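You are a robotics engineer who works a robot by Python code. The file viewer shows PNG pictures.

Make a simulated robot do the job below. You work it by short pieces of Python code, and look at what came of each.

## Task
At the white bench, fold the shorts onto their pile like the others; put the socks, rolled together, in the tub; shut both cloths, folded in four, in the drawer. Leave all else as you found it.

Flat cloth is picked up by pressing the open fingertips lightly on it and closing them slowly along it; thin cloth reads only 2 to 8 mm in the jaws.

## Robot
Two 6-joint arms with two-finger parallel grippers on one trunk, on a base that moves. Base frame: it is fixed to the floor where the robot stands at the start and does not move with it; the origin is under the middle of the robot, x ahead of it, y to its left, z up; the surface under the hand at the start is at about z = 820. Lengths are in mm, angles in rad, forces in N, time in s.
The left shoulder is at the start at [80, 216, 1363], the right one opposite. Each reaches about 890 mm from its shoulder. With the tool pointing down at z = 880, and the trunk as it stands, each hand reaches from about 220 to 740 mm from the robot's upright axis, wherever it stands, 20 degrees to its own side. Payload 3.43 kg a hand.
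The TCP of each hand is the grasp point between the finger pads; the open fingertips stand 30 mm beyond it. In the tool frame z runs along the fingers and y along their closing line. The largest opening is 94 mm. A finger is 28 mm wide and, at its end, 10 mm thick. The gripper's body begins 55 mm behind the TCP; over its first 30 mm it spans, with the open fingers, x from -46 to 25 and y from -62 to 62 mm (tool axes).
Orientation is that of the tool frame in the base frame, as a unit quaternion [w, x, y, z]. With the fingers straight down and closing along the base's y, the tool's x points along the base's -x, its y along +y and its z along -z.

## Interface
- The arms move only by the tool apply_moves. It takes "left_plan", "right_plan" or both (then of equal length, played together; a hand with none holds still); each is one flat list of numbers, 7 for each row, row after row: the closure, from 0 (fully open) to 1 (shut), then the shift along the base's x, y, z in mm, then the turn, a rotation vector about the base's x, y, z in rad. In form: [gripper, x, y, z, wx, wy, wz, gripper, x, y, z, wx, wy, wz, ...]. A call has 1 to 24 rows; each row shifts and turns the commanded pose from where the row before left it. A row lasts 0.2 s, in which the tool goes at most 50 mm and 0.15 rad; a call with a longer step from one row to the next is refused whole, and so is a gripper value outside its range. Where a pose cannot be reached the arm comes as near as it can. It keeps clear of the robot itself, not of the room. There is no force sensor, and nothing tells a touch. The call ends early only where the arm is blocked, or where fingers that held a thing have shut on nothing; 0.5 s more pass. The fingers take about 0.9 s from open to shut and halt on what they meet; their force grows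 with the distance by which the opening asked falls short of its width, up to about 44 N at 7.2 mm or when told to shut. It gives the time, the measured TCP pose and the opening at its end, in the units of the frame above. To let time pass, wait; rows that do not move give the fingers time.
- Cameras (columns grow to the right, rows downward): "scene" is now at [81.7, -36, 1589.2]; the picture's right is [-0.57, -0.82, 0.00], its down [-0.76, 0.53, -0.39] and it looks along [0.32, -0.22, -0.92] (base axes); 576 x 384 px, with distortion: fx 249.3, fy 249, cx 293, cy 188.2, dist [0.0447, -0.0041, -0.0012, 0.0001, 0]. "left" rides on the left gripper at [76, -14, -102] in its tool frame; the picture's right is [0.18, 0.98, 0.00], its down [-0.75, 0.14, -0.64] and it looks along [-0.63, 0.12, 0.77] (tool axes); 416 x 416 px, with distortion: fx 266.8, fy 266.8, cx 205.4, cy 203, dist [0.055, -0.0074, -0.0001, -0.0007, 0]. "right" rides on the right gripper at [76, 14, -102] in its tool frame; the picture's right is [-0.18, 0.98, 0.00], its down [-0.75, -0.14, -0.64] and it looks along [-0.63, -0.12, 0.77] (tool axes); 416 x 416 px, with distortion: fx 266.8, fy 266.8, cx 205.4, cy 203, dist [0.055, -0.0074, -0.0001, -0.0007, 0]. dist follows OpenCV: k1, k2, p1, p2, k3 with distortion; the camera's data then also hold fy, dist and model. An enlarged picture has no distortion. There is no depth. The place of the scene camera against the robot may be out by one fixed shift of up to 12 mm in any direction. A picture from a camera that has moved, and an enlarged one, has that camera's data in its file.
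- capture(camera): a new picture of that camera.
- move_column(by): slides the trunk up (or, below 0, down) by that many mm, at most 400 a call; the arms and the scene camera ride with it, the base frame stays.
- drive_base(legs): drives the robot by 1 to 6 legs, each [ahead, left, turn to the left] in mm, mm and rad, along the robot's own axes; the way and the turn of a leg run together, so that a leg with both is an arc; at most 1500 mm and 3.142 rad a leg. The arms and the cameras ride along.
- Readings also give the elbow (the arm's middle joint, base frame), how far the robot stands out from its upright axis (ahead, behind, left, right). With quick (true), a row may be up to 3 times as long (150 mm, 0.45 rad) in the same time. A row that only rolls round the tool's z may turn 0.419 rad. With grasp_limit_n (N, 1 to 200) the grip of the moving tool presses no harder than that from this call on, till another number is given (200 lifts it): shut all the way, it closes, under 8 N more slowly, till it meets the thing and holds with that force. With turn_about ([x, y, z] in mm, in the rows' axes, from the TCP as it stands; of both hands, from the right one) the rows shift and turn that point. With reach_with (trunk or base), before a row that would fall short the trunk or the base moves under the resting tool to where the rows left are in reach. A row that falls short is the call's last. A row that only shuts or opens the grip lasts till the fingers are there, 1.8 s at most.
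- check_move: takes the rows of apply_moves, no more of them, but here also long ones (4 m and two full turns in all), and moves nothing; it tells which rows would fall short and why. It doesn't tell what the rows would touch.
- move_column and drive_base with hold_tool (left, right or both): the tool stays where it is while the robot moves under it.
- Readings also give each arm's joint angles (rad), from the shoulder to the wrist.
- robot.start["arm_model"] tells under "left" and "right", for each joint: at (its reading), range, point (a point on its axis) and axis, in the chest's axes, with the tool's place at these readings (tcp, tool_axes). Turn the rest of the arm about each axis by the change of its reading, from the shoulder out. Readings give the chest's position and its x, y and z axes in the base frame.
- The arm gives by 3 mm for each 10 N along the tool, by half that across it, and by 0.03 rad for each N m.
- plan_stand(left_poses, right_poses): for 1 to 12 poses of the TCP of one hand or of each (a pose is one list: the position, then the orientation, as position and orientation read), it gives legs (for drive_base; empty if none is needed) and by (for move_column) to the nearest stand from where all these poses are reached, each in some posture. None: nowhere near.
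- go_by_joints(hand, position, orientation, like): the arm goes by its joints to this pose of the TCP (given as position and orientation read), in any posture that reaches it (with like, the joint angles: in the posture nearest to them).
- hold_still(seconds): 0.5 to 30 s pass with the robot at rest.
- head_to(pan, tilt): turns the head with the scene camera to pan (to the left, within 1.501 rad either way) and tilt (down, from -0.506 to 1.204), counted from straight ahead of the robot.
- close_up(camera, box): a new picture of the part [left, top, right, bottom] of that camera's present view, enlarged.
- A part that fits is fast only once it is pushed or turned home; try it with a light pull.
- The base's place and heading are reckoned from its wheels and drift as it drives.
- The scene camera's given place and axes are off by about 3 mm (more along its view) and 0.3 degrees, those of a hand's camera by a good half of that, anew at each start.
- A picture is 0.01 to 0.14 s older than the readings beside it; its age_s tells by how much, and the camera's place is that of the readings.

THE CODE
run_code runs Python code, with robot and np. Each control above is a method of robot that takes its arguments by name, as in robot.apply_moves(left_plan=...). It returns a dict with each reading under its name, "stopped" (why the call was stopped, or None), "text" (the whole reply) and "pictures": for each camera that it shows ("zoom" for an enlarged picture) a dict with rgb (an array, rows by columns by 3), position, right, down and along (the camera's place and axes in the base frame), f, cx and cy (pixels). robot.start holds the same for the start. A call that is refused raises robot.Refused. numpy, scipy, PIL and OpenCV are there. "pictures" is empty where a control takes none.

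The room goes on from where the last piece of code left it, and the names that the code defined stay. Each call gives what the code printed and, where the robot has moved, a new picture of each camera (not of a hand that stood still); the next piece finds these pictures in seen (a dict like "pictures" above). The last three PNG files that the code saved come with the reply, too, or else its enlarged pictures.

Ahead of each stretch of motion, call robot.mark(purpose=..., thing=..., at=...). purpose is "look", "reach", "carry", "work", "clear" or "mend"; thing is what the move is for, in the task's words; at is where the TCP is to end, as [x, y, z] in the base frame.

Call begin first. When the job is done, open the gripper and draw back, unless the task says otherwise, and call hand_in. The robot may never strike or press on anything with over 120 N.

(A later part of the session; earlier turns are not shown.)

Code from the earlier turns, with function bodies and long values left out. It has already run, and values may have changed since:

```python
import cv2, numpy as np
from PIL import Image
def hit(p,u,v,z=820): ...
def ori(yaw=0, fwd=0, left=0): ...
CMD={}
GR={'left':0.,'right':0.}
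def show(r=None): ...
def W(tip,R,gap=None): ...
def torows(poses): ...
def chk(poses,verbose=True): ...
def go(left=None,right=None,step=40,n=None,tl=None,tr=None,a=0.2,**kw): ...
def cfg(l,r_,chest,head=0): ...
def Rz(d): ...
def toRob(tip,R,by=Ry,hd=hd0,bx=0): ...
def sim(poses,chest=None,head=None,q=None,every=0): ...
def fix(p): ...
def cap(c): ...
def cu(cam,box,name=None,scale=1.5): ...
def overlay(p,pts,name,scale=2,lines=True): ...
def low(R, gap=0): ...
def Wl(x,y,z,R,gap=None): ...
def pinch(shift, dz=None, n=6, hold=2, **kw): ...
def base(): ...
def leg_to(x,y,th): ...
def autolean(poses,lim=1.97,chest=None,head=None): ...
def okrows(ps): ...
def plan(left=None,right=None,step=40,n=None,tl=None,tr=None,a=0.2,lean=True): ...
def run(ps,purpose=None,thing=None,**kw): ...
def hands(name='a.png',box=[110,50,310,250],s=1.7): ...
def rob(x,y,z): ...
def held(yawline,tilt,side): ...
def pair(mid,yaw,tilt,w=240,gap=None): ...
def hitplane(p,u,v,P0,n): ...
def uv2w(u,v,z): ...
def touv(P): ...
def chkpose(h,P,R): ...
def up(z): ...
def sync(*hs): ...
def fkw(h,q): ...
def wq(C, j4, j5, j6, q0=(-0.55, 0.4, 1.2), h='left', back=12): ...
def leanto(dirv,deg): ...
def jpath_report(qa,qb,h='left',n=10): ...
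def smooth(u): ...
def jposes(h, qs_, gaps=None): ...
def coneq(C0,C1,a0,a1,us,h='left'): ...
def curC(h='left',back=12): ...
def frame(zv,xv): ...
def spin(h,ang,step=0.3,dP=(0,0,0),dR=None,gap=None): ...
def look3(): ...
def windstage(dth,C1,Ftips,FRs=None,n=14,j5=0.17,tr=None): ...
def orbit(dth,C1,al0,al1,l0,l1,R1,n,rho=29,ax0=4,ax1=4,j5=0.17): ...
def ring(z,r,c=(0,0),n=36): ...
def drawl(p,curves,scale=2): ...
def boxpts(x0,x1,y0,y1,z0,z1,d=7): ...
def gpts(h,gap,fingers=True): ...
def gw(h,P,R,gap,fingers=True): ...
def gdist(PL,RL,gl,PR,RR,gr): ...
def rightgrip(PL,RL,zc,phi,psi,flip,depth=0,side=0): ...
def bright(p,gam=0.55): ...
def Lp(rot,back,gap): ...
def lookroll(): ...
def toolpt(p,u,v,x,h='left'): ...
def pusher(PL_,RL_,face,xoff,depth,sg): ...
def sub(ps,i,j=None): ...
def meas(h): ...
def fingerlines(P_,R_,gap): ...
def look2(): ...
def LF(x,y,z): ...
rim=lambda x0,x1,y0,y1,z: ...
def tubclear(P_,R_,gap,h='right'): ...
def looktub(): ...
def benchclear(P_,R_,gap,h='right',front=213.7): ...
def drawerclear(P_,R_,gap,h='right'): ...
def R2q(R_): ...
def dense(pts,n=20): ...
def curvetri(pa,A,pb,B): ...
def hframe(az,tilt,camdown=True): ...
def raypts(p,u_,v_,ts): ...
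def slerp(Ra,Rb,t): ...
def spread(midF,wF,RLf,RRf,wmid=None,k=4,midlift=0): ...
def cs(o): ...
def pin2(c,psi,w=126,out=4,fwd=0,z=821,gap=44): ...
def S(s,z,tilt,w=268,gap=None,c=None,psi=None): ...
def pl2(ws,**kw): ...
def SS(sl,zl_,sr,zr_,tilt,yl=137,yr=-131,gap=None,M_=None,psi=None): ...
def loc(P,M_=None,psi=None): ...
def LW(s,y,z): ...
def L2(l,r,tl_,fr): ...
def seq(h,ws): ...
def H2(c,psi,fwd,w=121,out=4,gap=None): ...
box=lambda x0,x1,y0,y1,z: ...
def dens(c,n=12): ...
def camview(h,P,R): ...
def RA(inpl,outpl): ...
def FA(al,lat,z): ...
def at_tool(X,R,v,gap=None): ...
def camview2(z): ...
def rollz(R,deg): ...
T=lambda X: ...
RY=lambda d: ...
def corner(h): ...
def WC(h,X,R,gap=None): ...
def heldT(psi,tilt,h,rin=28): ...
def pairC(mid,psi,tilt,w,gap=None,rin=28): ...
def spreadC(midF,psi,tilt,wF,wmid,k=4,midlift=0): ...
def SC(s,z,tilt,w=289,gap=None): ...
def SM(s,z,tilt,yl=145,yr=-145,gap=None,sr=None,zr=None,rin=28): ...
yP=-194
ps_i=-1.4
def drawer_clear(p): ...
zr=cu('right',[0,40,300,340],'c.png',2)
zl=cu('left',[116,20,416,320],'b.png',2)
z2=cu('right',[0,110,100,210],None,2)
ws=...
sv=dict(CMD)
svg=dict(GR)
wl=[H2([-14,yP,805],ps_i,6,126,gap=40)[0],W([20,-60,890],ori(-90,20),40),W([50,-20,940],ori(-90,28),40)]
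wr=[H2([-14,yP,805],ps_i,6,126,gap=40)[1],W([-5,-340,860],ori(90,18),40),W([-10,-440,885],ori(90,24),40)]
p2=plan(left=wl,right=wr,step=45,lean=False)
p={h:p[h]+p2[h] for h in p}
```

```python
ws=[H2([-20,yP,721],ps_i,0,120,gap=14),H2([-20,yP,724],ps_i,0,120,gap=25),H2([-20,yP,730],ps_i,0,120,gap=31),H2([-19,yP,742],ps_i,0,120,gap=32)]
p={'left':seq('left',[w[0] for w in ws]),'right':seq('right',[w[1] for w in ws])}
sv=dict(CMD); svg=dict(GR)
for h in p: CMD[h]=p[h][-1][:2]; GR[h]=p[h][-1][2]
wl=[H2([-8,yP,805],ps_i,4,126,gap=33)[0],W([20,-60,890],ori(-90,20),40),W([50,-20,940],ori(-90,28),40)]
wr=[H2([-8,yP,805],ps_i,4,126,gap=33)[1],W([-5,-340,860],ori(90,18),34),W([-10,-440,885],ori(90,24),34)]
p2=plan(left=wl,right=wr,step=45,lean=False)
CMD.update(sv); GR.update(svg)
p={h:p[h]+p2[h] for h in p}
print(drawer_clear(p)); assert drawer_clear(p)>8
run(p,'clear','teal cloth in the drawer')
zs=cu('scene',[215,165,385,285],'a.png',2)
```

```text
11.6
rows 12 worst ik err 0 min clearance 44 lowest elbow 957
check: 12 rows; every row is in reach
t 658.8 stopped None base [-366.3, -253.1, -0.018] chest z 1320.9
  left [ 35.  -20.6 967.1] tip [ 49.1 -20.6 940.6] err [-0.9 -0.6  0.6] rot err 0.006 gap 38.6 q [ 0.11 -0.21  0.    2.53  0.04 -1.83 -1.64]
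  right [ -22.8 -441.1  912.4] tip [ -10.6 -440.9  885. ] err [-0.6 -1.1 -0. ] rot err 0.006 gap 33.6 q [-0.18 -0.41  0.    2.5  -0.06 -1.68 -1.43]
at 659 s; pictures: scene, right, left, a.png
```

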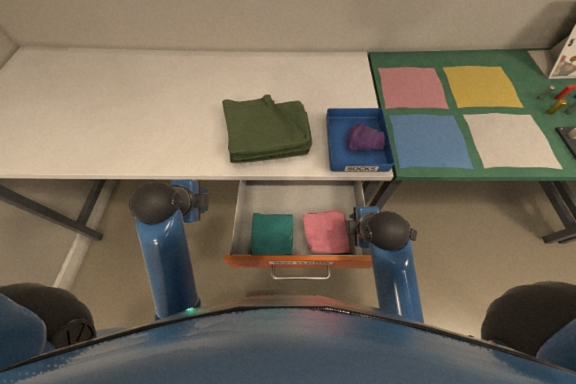

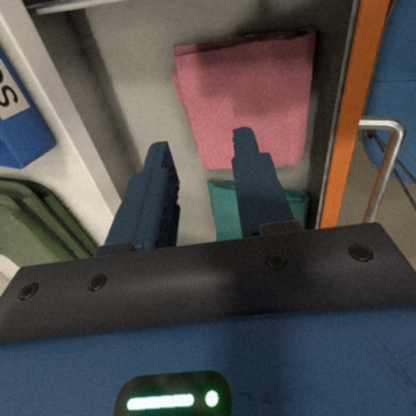

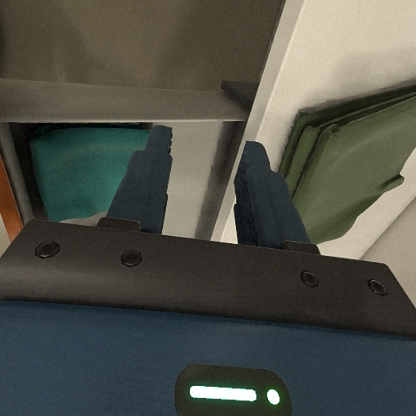

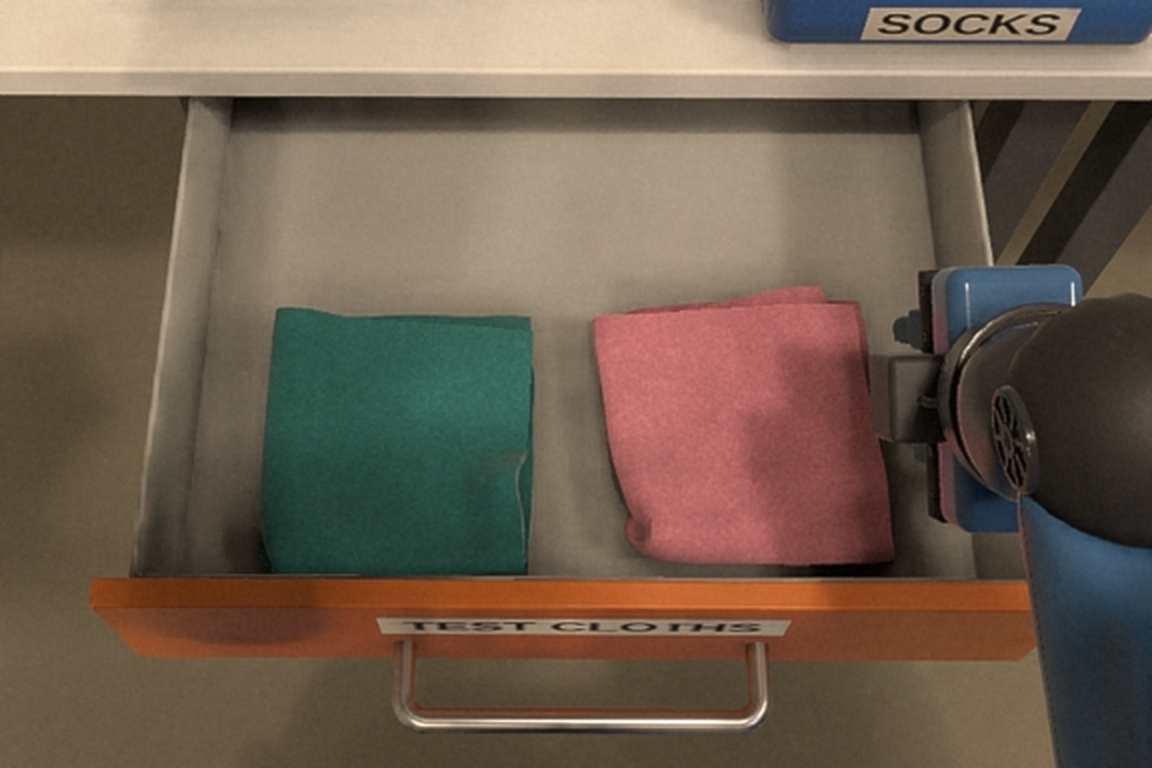

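```python
zr=cu('right',[190,160,320,260],None,2); Image.fromarray(bright(zr,0.7) if not isinstance(bright(zr,0.7),dict) else bright(zr,0.7)['rgb']).resize((832,832),Image.LANCZOS).save('c.png')
z2=cu('scene',[210,85,410,180],'b.png',2)
zl=cu('left',[10,90,190,250],None,2); Image.fromarray(bright(zl,0.7) if not isinstance(bright(zl,0.7),dict) else bright(zl,0.7)['rgb']).resize((832,832),Image.LANCZOS).save('a.png')
for n_,u,v,z in(('front top outer L',92,606,787),('front top outer R',1020,612,787),('handle L',402,722,718),('handle R',762,724,718),('handle mid',580,724,718),('bench edge',580,70,820)): print(n_,hit(zs,u/2,v/2,z).round(1))
```

```text
front top outer L [-80.4 -60.4 787. ]
front top outer R [ -92.4 -498.   787. ]
handle L [-123.5 -202.7  718. ]
handle R [-128.2 -381.5  718. ]
handle mid [-126.3 -291.1  718. ]
bench edge [ 193.7 -299.9  820. ]
at 659 s; pictures: c.png, b.png, a.png
```

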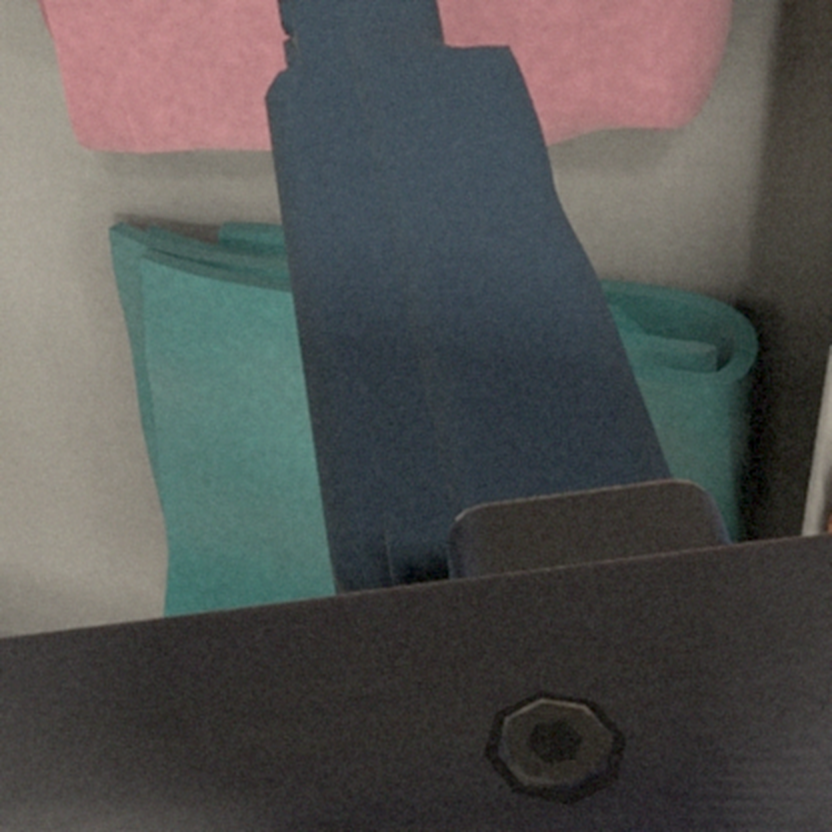

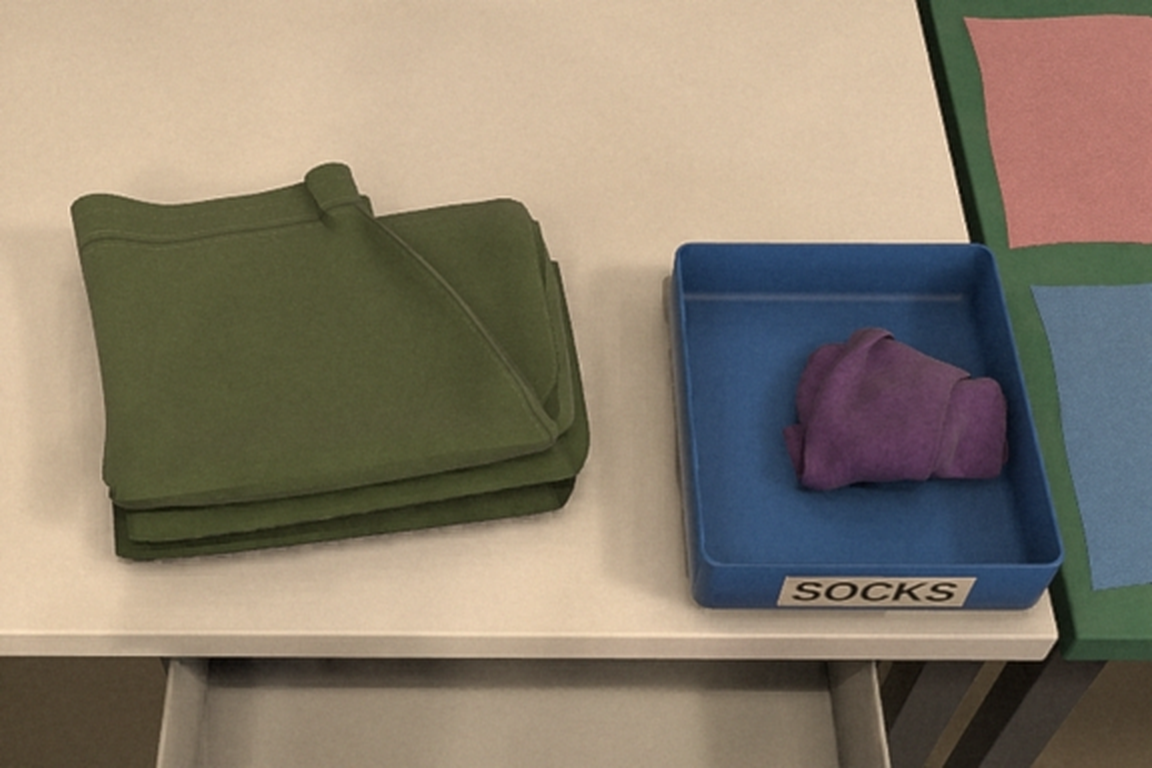

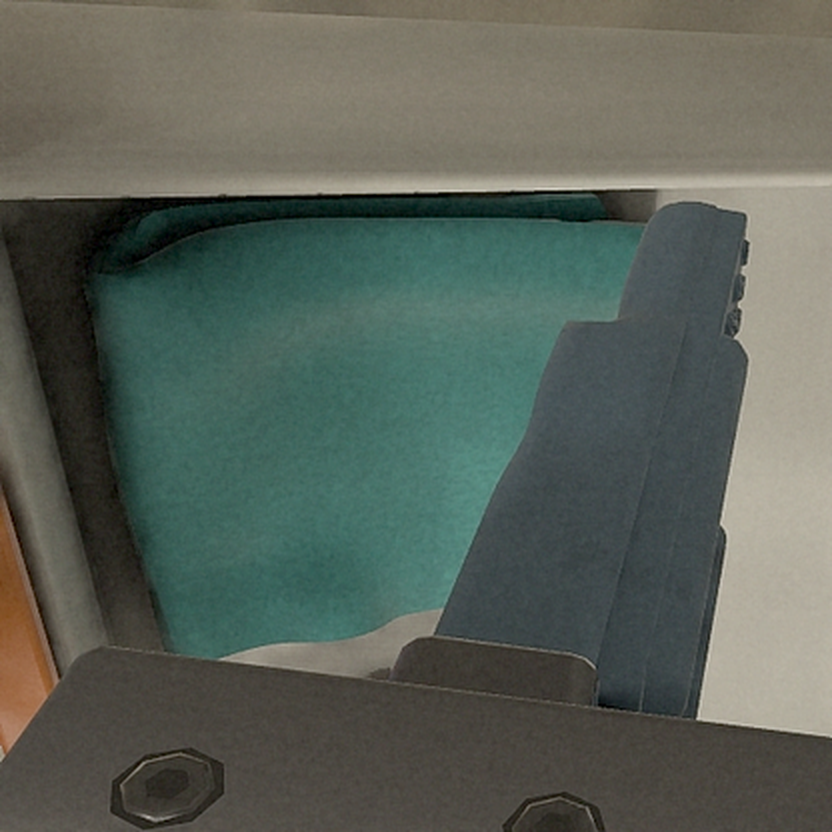

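```python
dd=Rz(-1.5)@np.array([1,0,0.]); f0=np.array([-91.4,-458,735.])
def RD(l): return Rz(-1.5)@ori(90,l)
wr=[W([-75,-455,850],RD(22),10),W([-120,-459,800],RD(21),0),W(f0-dd*24+up(8),RD(24),0),W(f0-dd*6,RD(26),0),W(f0+dd*80,RD(36),0),W(f0+dd*180,RD(46),0),W(f0+dd*262,RD(51),0)]
p=plan(right=wr,step=24)
sim(p,every=3); chk(p)
def front_gap(a):
    G=gw('right',a[0],a[1],(1-a[2])*94); s=(G-f0)@dd; dx=np.maximum(np.maximum(s-19,-s),0); dz=np.maximum(G[:,2]-788,0); return round(float(np.hypot(dx,dz).min()))
print([front_gap(a) for a in p['right'][:14]])
a=W(f0+dd*286,RD(52),0); G=gw('right',a[0],a[1],0); s=(G-f0)@dd
print('bench clearance at end',np.hypot(np.maximum(281-s,0),np.maximum(np.maximum(G[:,2]-820,788-G[:,2]),0)).min(),'front-most',s.max())
```

```text
0 [0.0, 0.0] 311 [ 0.11 -0.2   2.52  0.04 -1.83 -1.64] [-0.19 -0.41  2.5  -0.07 -1.68 -1.42]
3 [0.0, 0.0] 311 [ 0.11 -0.2   2.52  0.04 -1.83 -1.64] [-0.17 -0.53  2.52 -0.06 -1.6  -1.42]
6 [0.0, 0.0] 311 [ 0.11 -0.2   2.52  0.04 -1.83 -1.64] [-0.17 -0.73  2.49 -0.07 -1.39 -1.39]
9 [0.0, 0.0] 311 [ 0.11 -0.2   2.52  0.04 -1.83 -1.64] [-0.21 -0.8   2.3  -0.09 -1.12 -1.33]
12 [0.0, 0.0] 311 [ 0.11 -0.2   2.52  0.04 -1.83 -1.64] [-0.17 -0.71  2.14 -0.11 -0.94 -1.35]
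15 [0.0, 0.0] 311 [ 0.11 -0.2   2.52  0.04 -1.83 -1.64] [-0.12 -0.58  2.03 -0.1  -0.82 -1.4 ]
18 [0.0, 0.0] 311 [ 0.11 -0.2   2.52  0.04 -1.83 -1.64] [-0.09 -0.43  1.89 -0.1  -0.7  -1.42]
21 [0.0, 0.0] 311 [ 0.11 -0.2   2.52  0.04 -1.83 -1.64] [-0.07 -0.28  1.74 -0.1  -0.61 -1.44]
24 [0.0, 0.0] 309 [ 0.11 -0.2   2.52  0.04 -1.83 -1.64] [-0.06 -0.2   1.65 -0.1  -0.56 -1.45]
25 [0.0, 0.0] 309 [ 0.11 -0.2   2.52  0.04 -1.83 -1.64] [-0.06 -0.2   1.64 -0.1  -0.56 -1.45]
rows 26 worst ik err 0 min clearance 309 lowest elbow 959
check: 26 rows; every row is in reach
[92, 89, 83, 75, 66, 54, 43, 33, 21, 18, 15, 0, 0, 0]
bench clearance at end 21.757824652937906 front-most 292.1566147532566
at 659 s; pictures: scene
```

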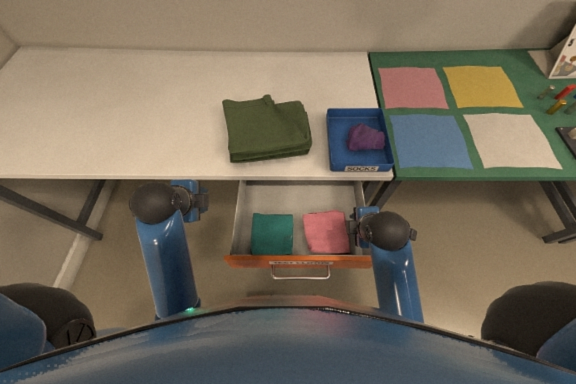

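```python
p=plan(right=[W([-75,-455,850],RD(22),10),W([-120,-459,800],RD(21),0),W(f0-dd*25+up(14),RD(24),0),W(f0-dd*12,RD(26),0)],step=28)
print([front_gap(a) for a in p['right']])
run(p,'reach','drawer front')
p=plan(right=[W(f0+dd*80,RD(36),0),W(f0+dd*180,RD(46),0),W(f0+dd*258,RD(51),0)],step=22,a=0.3)
run(p,'work','drawer, pushing it shut')
zs=cu('scene',[215,140,405,260],'a.png',2)
```

```text
[90, 80, 67, 54, 42, 29, 19, 17, 9, 3]
rows 10 worst ik err 0 min clearance 311 lowest elbow 959
check: 10 rows; every row is in reach
t 661.2 stopped None base [-366.3, -253.1, -0.018] chest z 1320.9
  left [ 35.2 -20.6 967. ] tip [ 49.3 -20.6 940.5] err [-0.7 -0.6  0.5] rot err 0.006 gap 38.6 q [ 0.11 -0.21  0.    2.53  0.04 -1.83 -1.64]
  right [-117.1 -458.3  762. ] tip [-104.  -458.5  735. ] err [-0.6 -1.   0. ] rot err 0.005 gap 0.0 q [-0.19 -0.77  0.    2.17 -0.1  -0.96 -1.34]
rows 18 worst ik err 0 min clearance 310 lowest elbow 959
check: 18 rows; every row is in reach
t 665.0 stopped None base [-366.3, -253.1, -0.018] chest z 1320.9
  left [ 34.8 -20.6 967.2] tip [ 48.9 -20.6 940.7] err [-1.1 -0.6  0.7] rot err 0.006 gap 38.6 q [ 0.11 -0.21  0.    2.53  0.04 -1.83 -1.64]
  right [ 142.  -464.8  753.9] tip [ 165.3 -465.4  735. ] err [-1.2 -0.7  0. ] rot err 0.004 gap 0.0 q [-0.06 -0.21  0.    1.66 -0.1  -0.56 -1.44]
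at 665 s; pictures: scene, right, a.png
```

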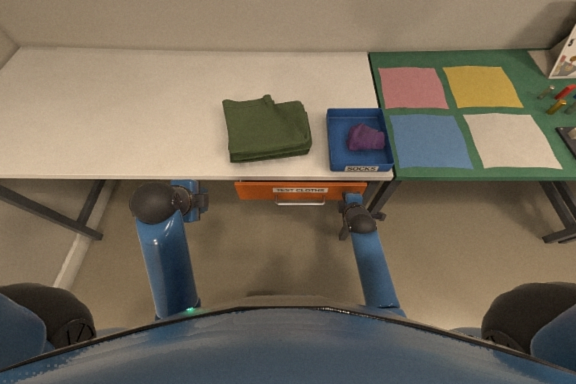

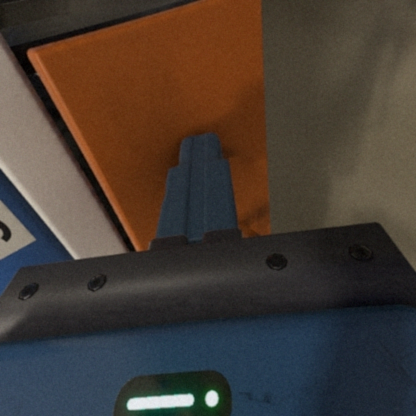

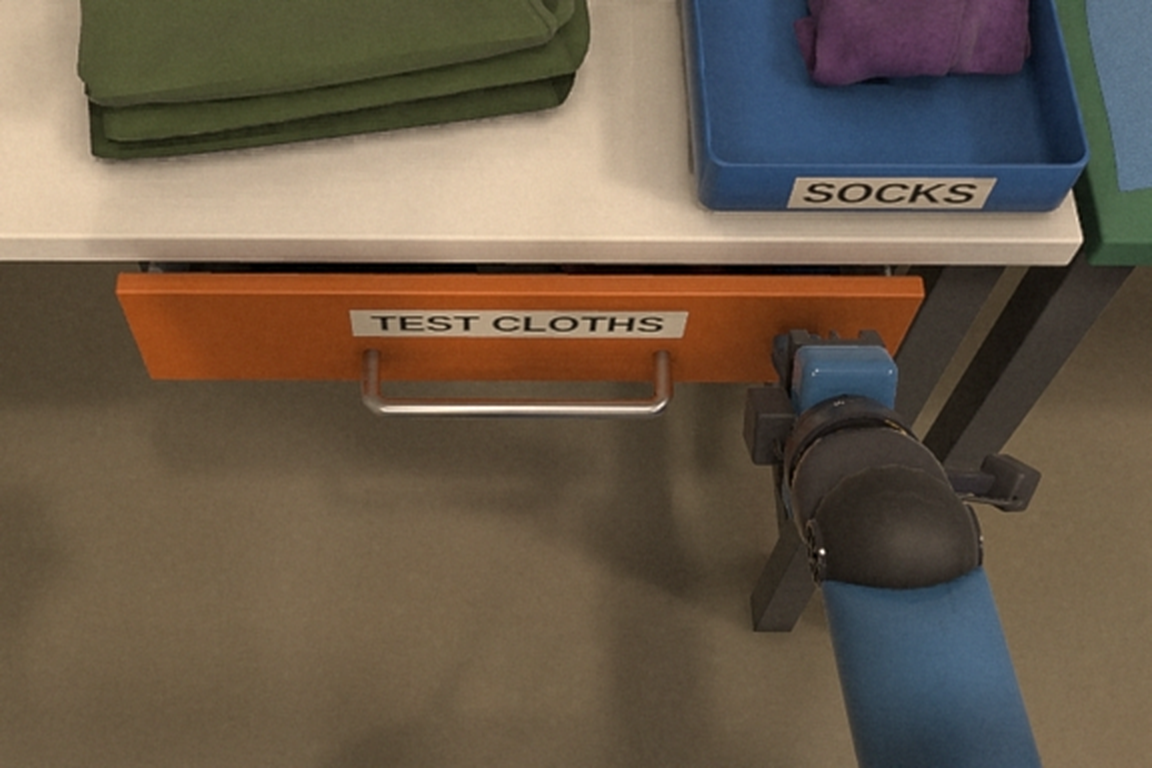

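```python
hx=hit(zs,515/2,408/2,718); print(hx.round(1),'travel so far',((hx-np.array([-126.3,-291.1,718]))@dd).round(1))
p=plan(right=[W(f0+dd*284,RD(52),0)],n=5,a=0.35)
run(p)
zs=cu('scene',[215,140,405,260],'a.png',2)
```

```text
[ 135.6 -297.6  718. ] travel so far 262.0
rows 5 worst ik err 0 min clearance 309 lowest elbow 957
check: 5 rows; every row is in reach
t 666.3 stopped None base [-366.3, -253.1, -0.018] chest z 1320.9
  left [ 35.  -20.7 967.1] tip [ 49.1 -20.7 940.6] err [-0.9 -0.7  0.6] rot err 0.006 gap 38.6 q [ 0.11 -0.21  0.    2.53  0.04 -1.83 -1.64]
  right [ 167.8 -465.6  753.6] tip [ 191.3 -466.2  735. ] err [-1.1 -0.8  0.1] rot err 0.008 gap 0.0 q [-0.05 -0.14  0.    1.59 -0.09 -0.55 -1.45]
at 666 s; pictures: scene, right, a.png
```

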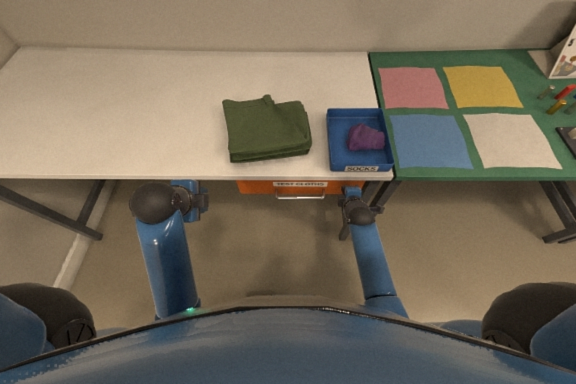

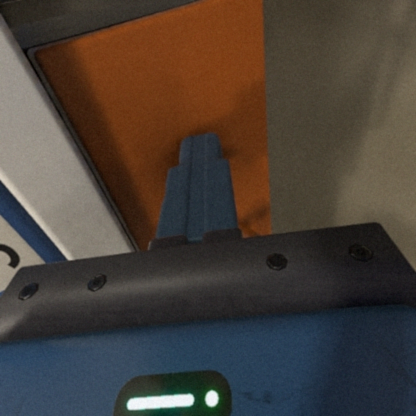

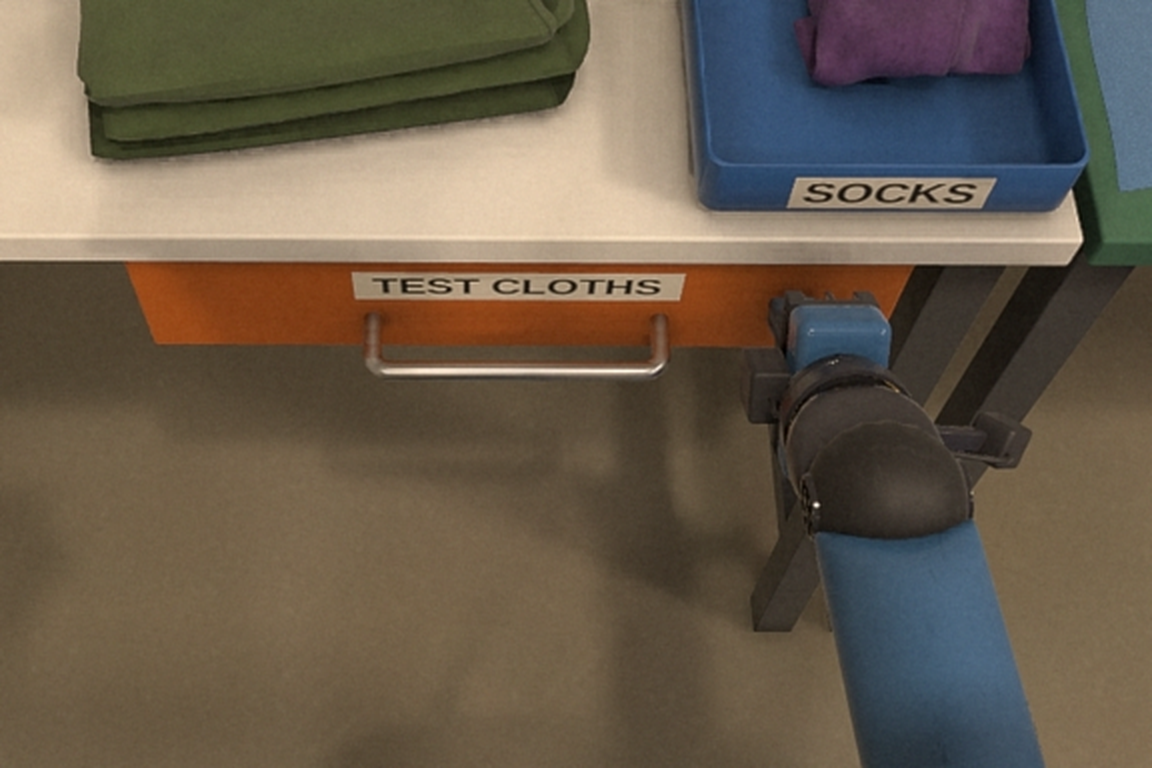

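```python
import inspect
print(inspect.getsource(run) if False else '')
try:
    show()
except Exception as e: print(e)
cu('scene',[215,140,405,260],'a.png',2)
print(f0,dd)
```

```text
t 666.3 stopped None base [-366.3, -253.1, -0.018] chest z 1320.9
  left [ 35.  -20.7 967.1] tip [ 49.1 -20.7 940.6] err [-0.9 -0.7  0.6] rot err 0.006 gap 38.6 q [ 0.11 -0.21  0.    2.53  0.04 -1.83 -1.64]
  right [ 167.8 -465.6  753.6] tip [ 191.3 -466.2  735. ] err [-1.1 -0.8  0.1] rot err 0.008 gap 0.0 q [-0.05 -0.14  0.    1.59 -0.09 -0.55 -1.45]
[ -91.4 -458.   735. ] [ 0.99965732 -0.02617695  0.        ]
at 666 s; pictures: a.png
```

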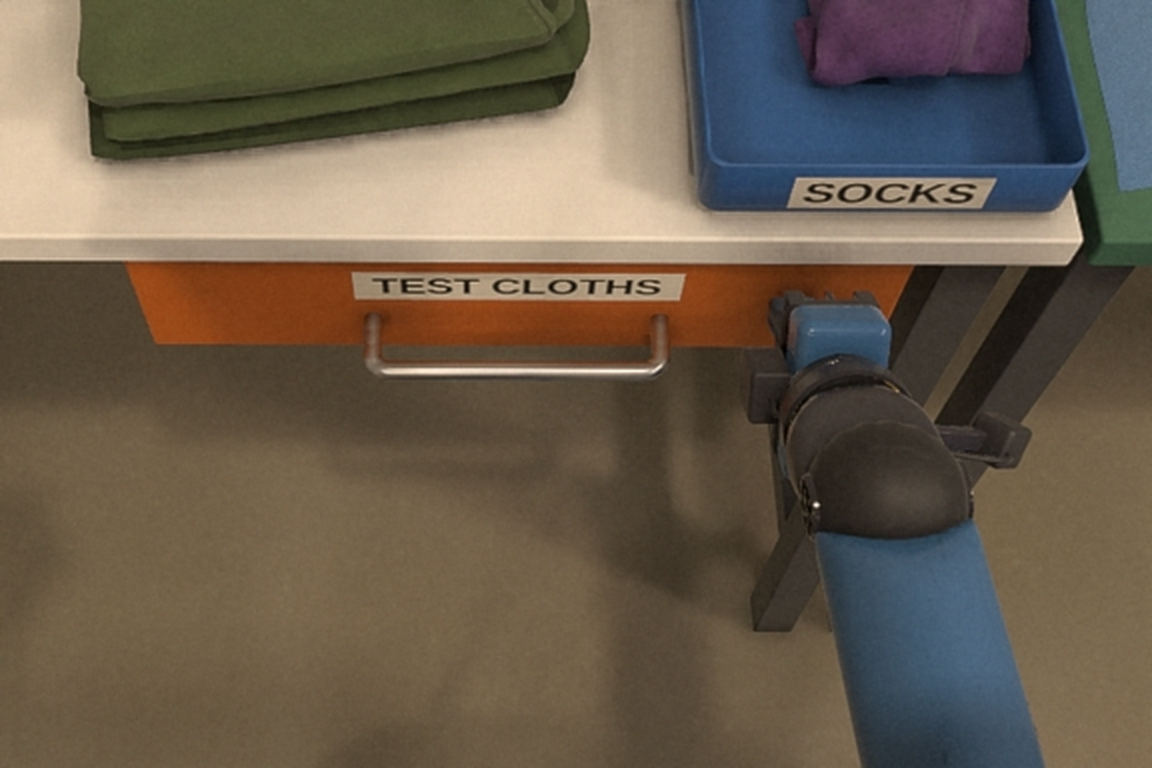

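```python
ps=plan(right=[W(f0+dd*288,RD(52),0)],n=2)
run(ps,'work','drawer')
cu('scene',[215,140,405,260],'a.png',2)
```

```text
rows 2 worst ik err 0 min clearance 309 lowest elbow 957
check: 2 rows; every row is in reach
t 666.9 stopped None base [-366.3, -253.1, -0.018] chest z 1320.9
  left [ 34.7 -20.7 967.3] tip [ 48.8 -20.7 940.8] err [-1.2 -0.7  0.8] rot err 0.006 gap 38.6 q [ 0.11 -0.21  0.    2.53  0.04 -1.83 -1.64]
  right [ 170.2 -465.6  753.6] tip [ 193.7 -466.2  735. ] err [-2.7 -0.7  0.1] rot err 0.008 gap 0.0 q [-0.05 -0.14  0.    1.58 -0.09 -0.55 -1.46]
at 667 s; pictures: scene, a.png
```

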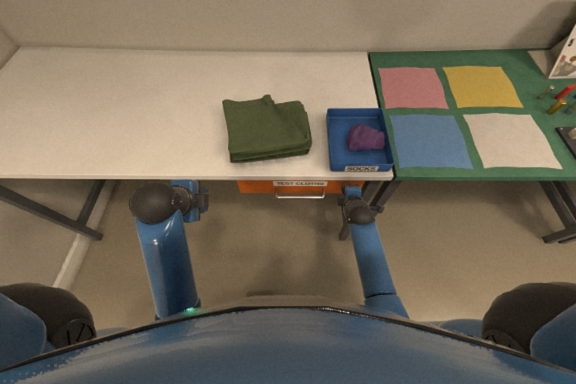

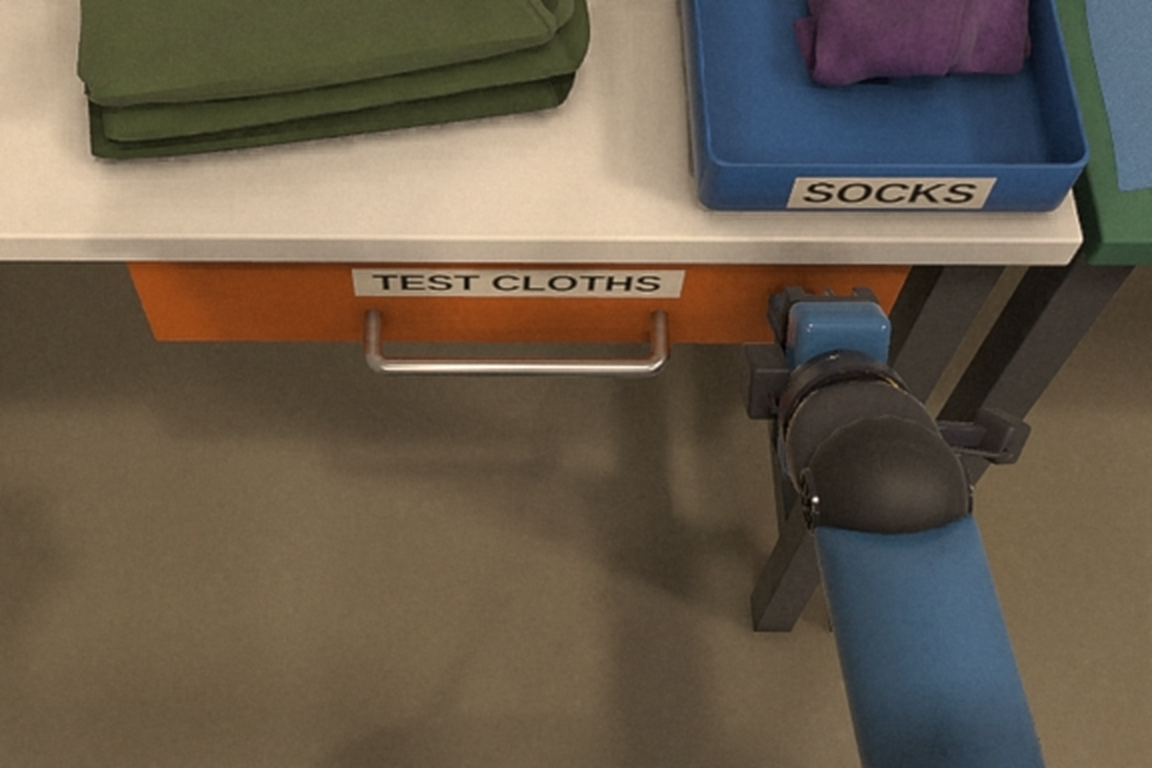

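```python
ps=plan(right=[W(f0+dd*230+up(15),RD(48),20),W([50,-470,900],ori(90,30),60)])
run(ps,'clear','drawer')
cu('scene',[215,140,405,260],'a.png',2)
cu('scene',[200,70,420,216],'b.png',2)
```

```text
rows 8 worst ik err 0 min clearance 309 lowest elbow 958
check: 8 rows; every row is in reach
t 669.2 stopped None base [-366.3, -253.1, -0.018] chest z 1320.9
  left [ 35.  -20.7 967.1] tip [ 49.1 -20.7 940.6] err [-0.9 -0.7  0.6] rot err 0.006 gap 38.6 q [ 0.11 -0.21  0.    2.53  0.04 -1.83 -1.64]
  right [  34.2 -470.8  926.7] tip [  49.2 -470.9  900.7] err [-0.8 -0.8  0.7] rot err 0.003 gap 60.5 q [-0.02 -0.29  0.    2.43 -0.   -1.62 -1.57]
at 669 s; pictures: scene, right, a.png, b.png
```

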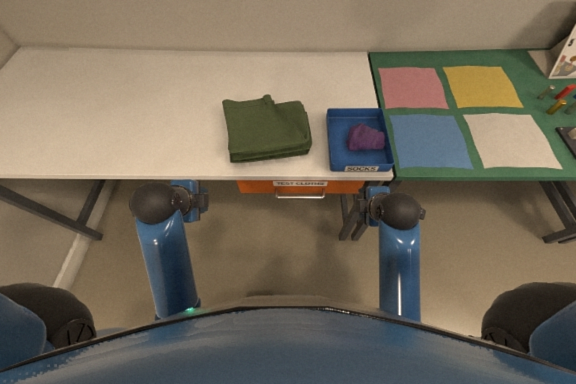

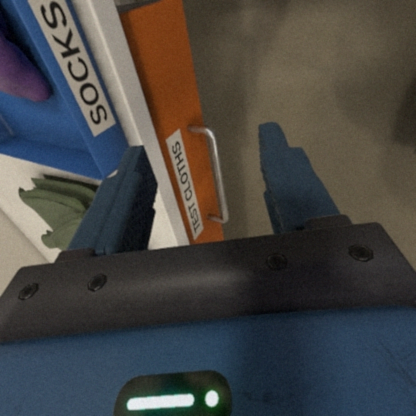

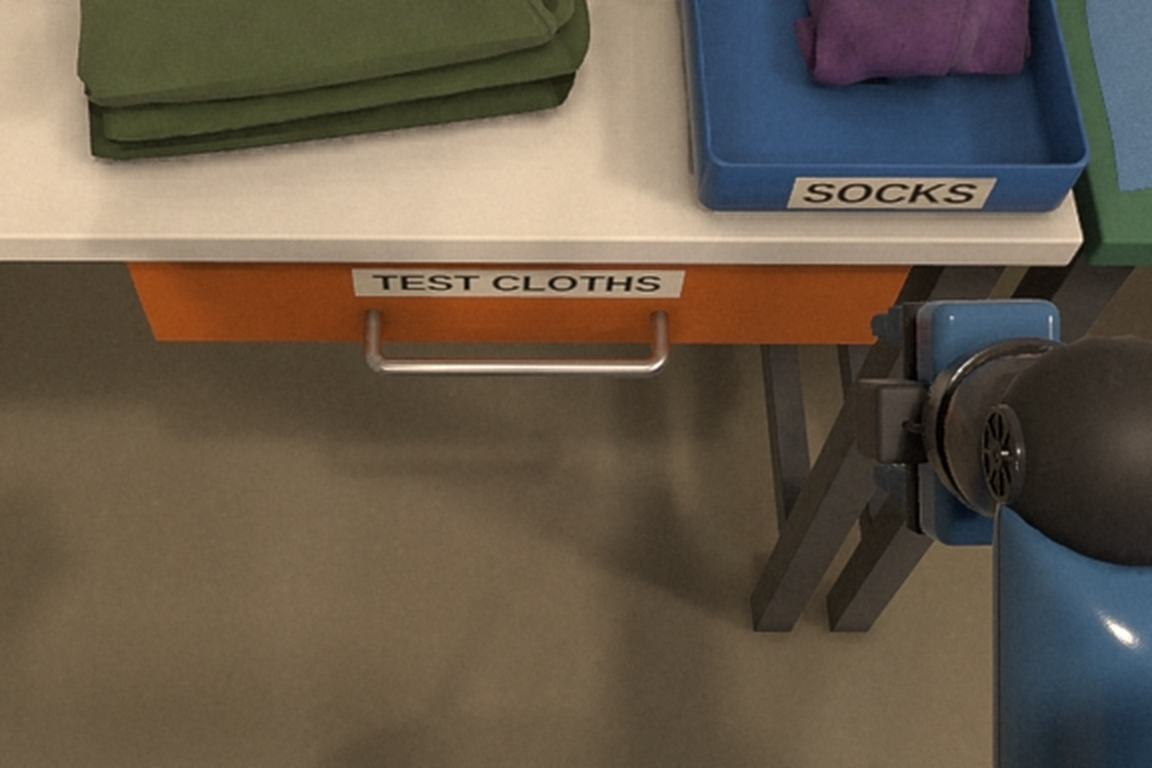

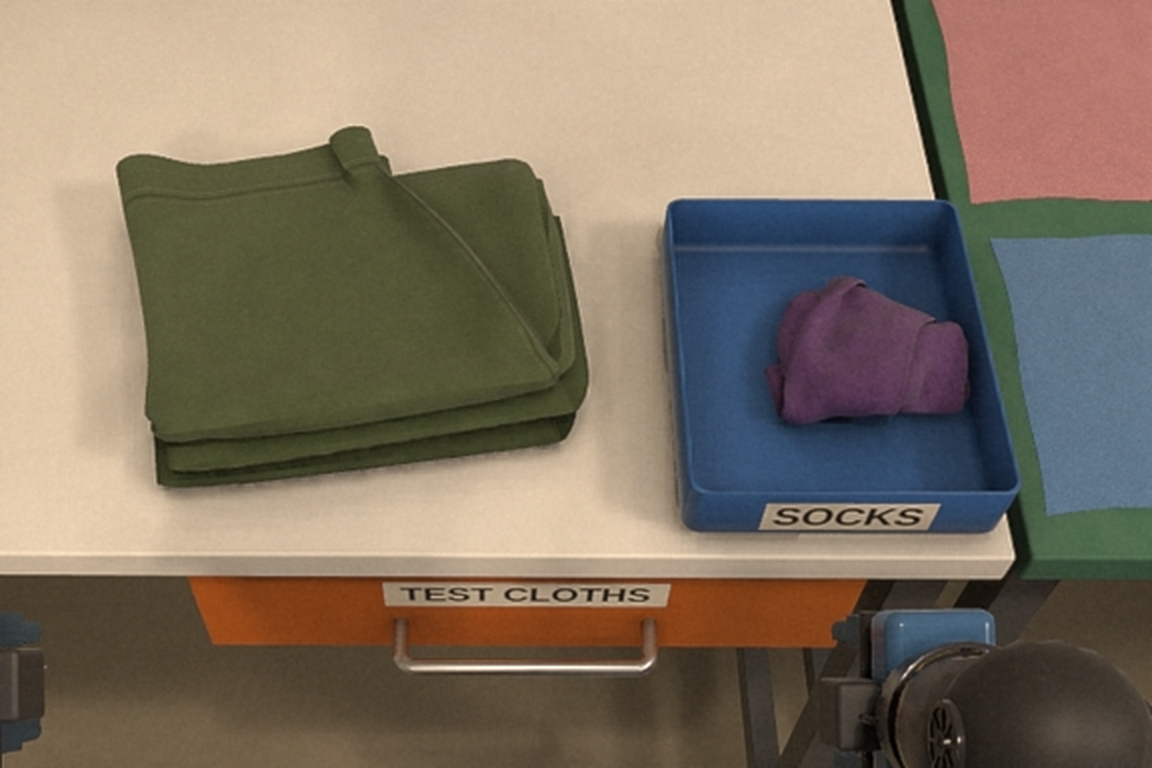

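```python
cu('right',[60,0,300,240],'c.png',2)
```

```text
at 669 s; pictures: c.png
```

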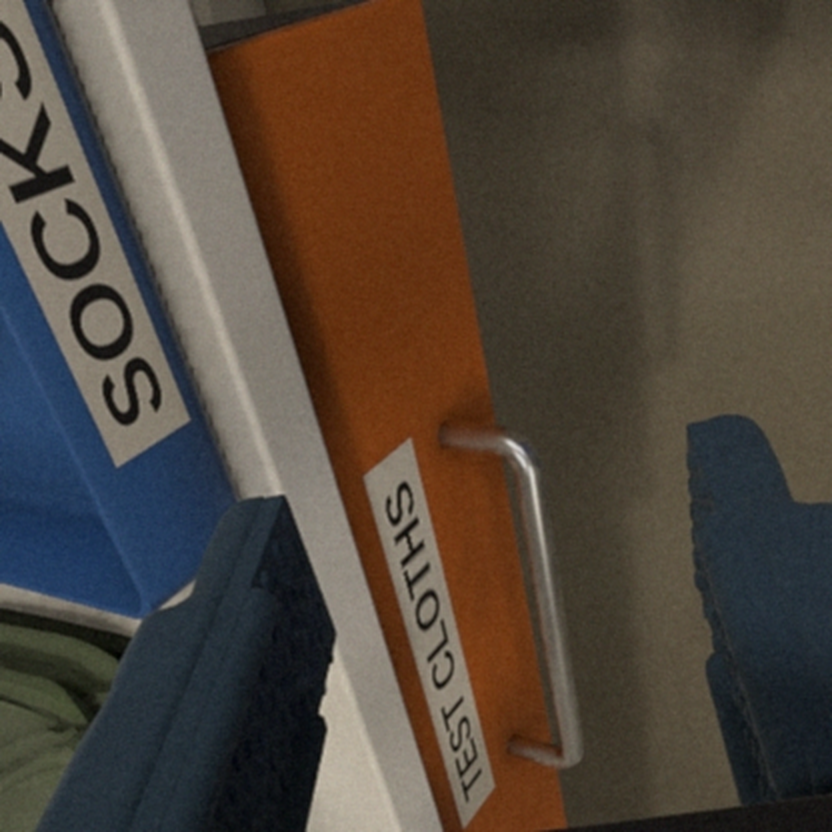

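Request:
hand_in()

```text
Handed in.
```

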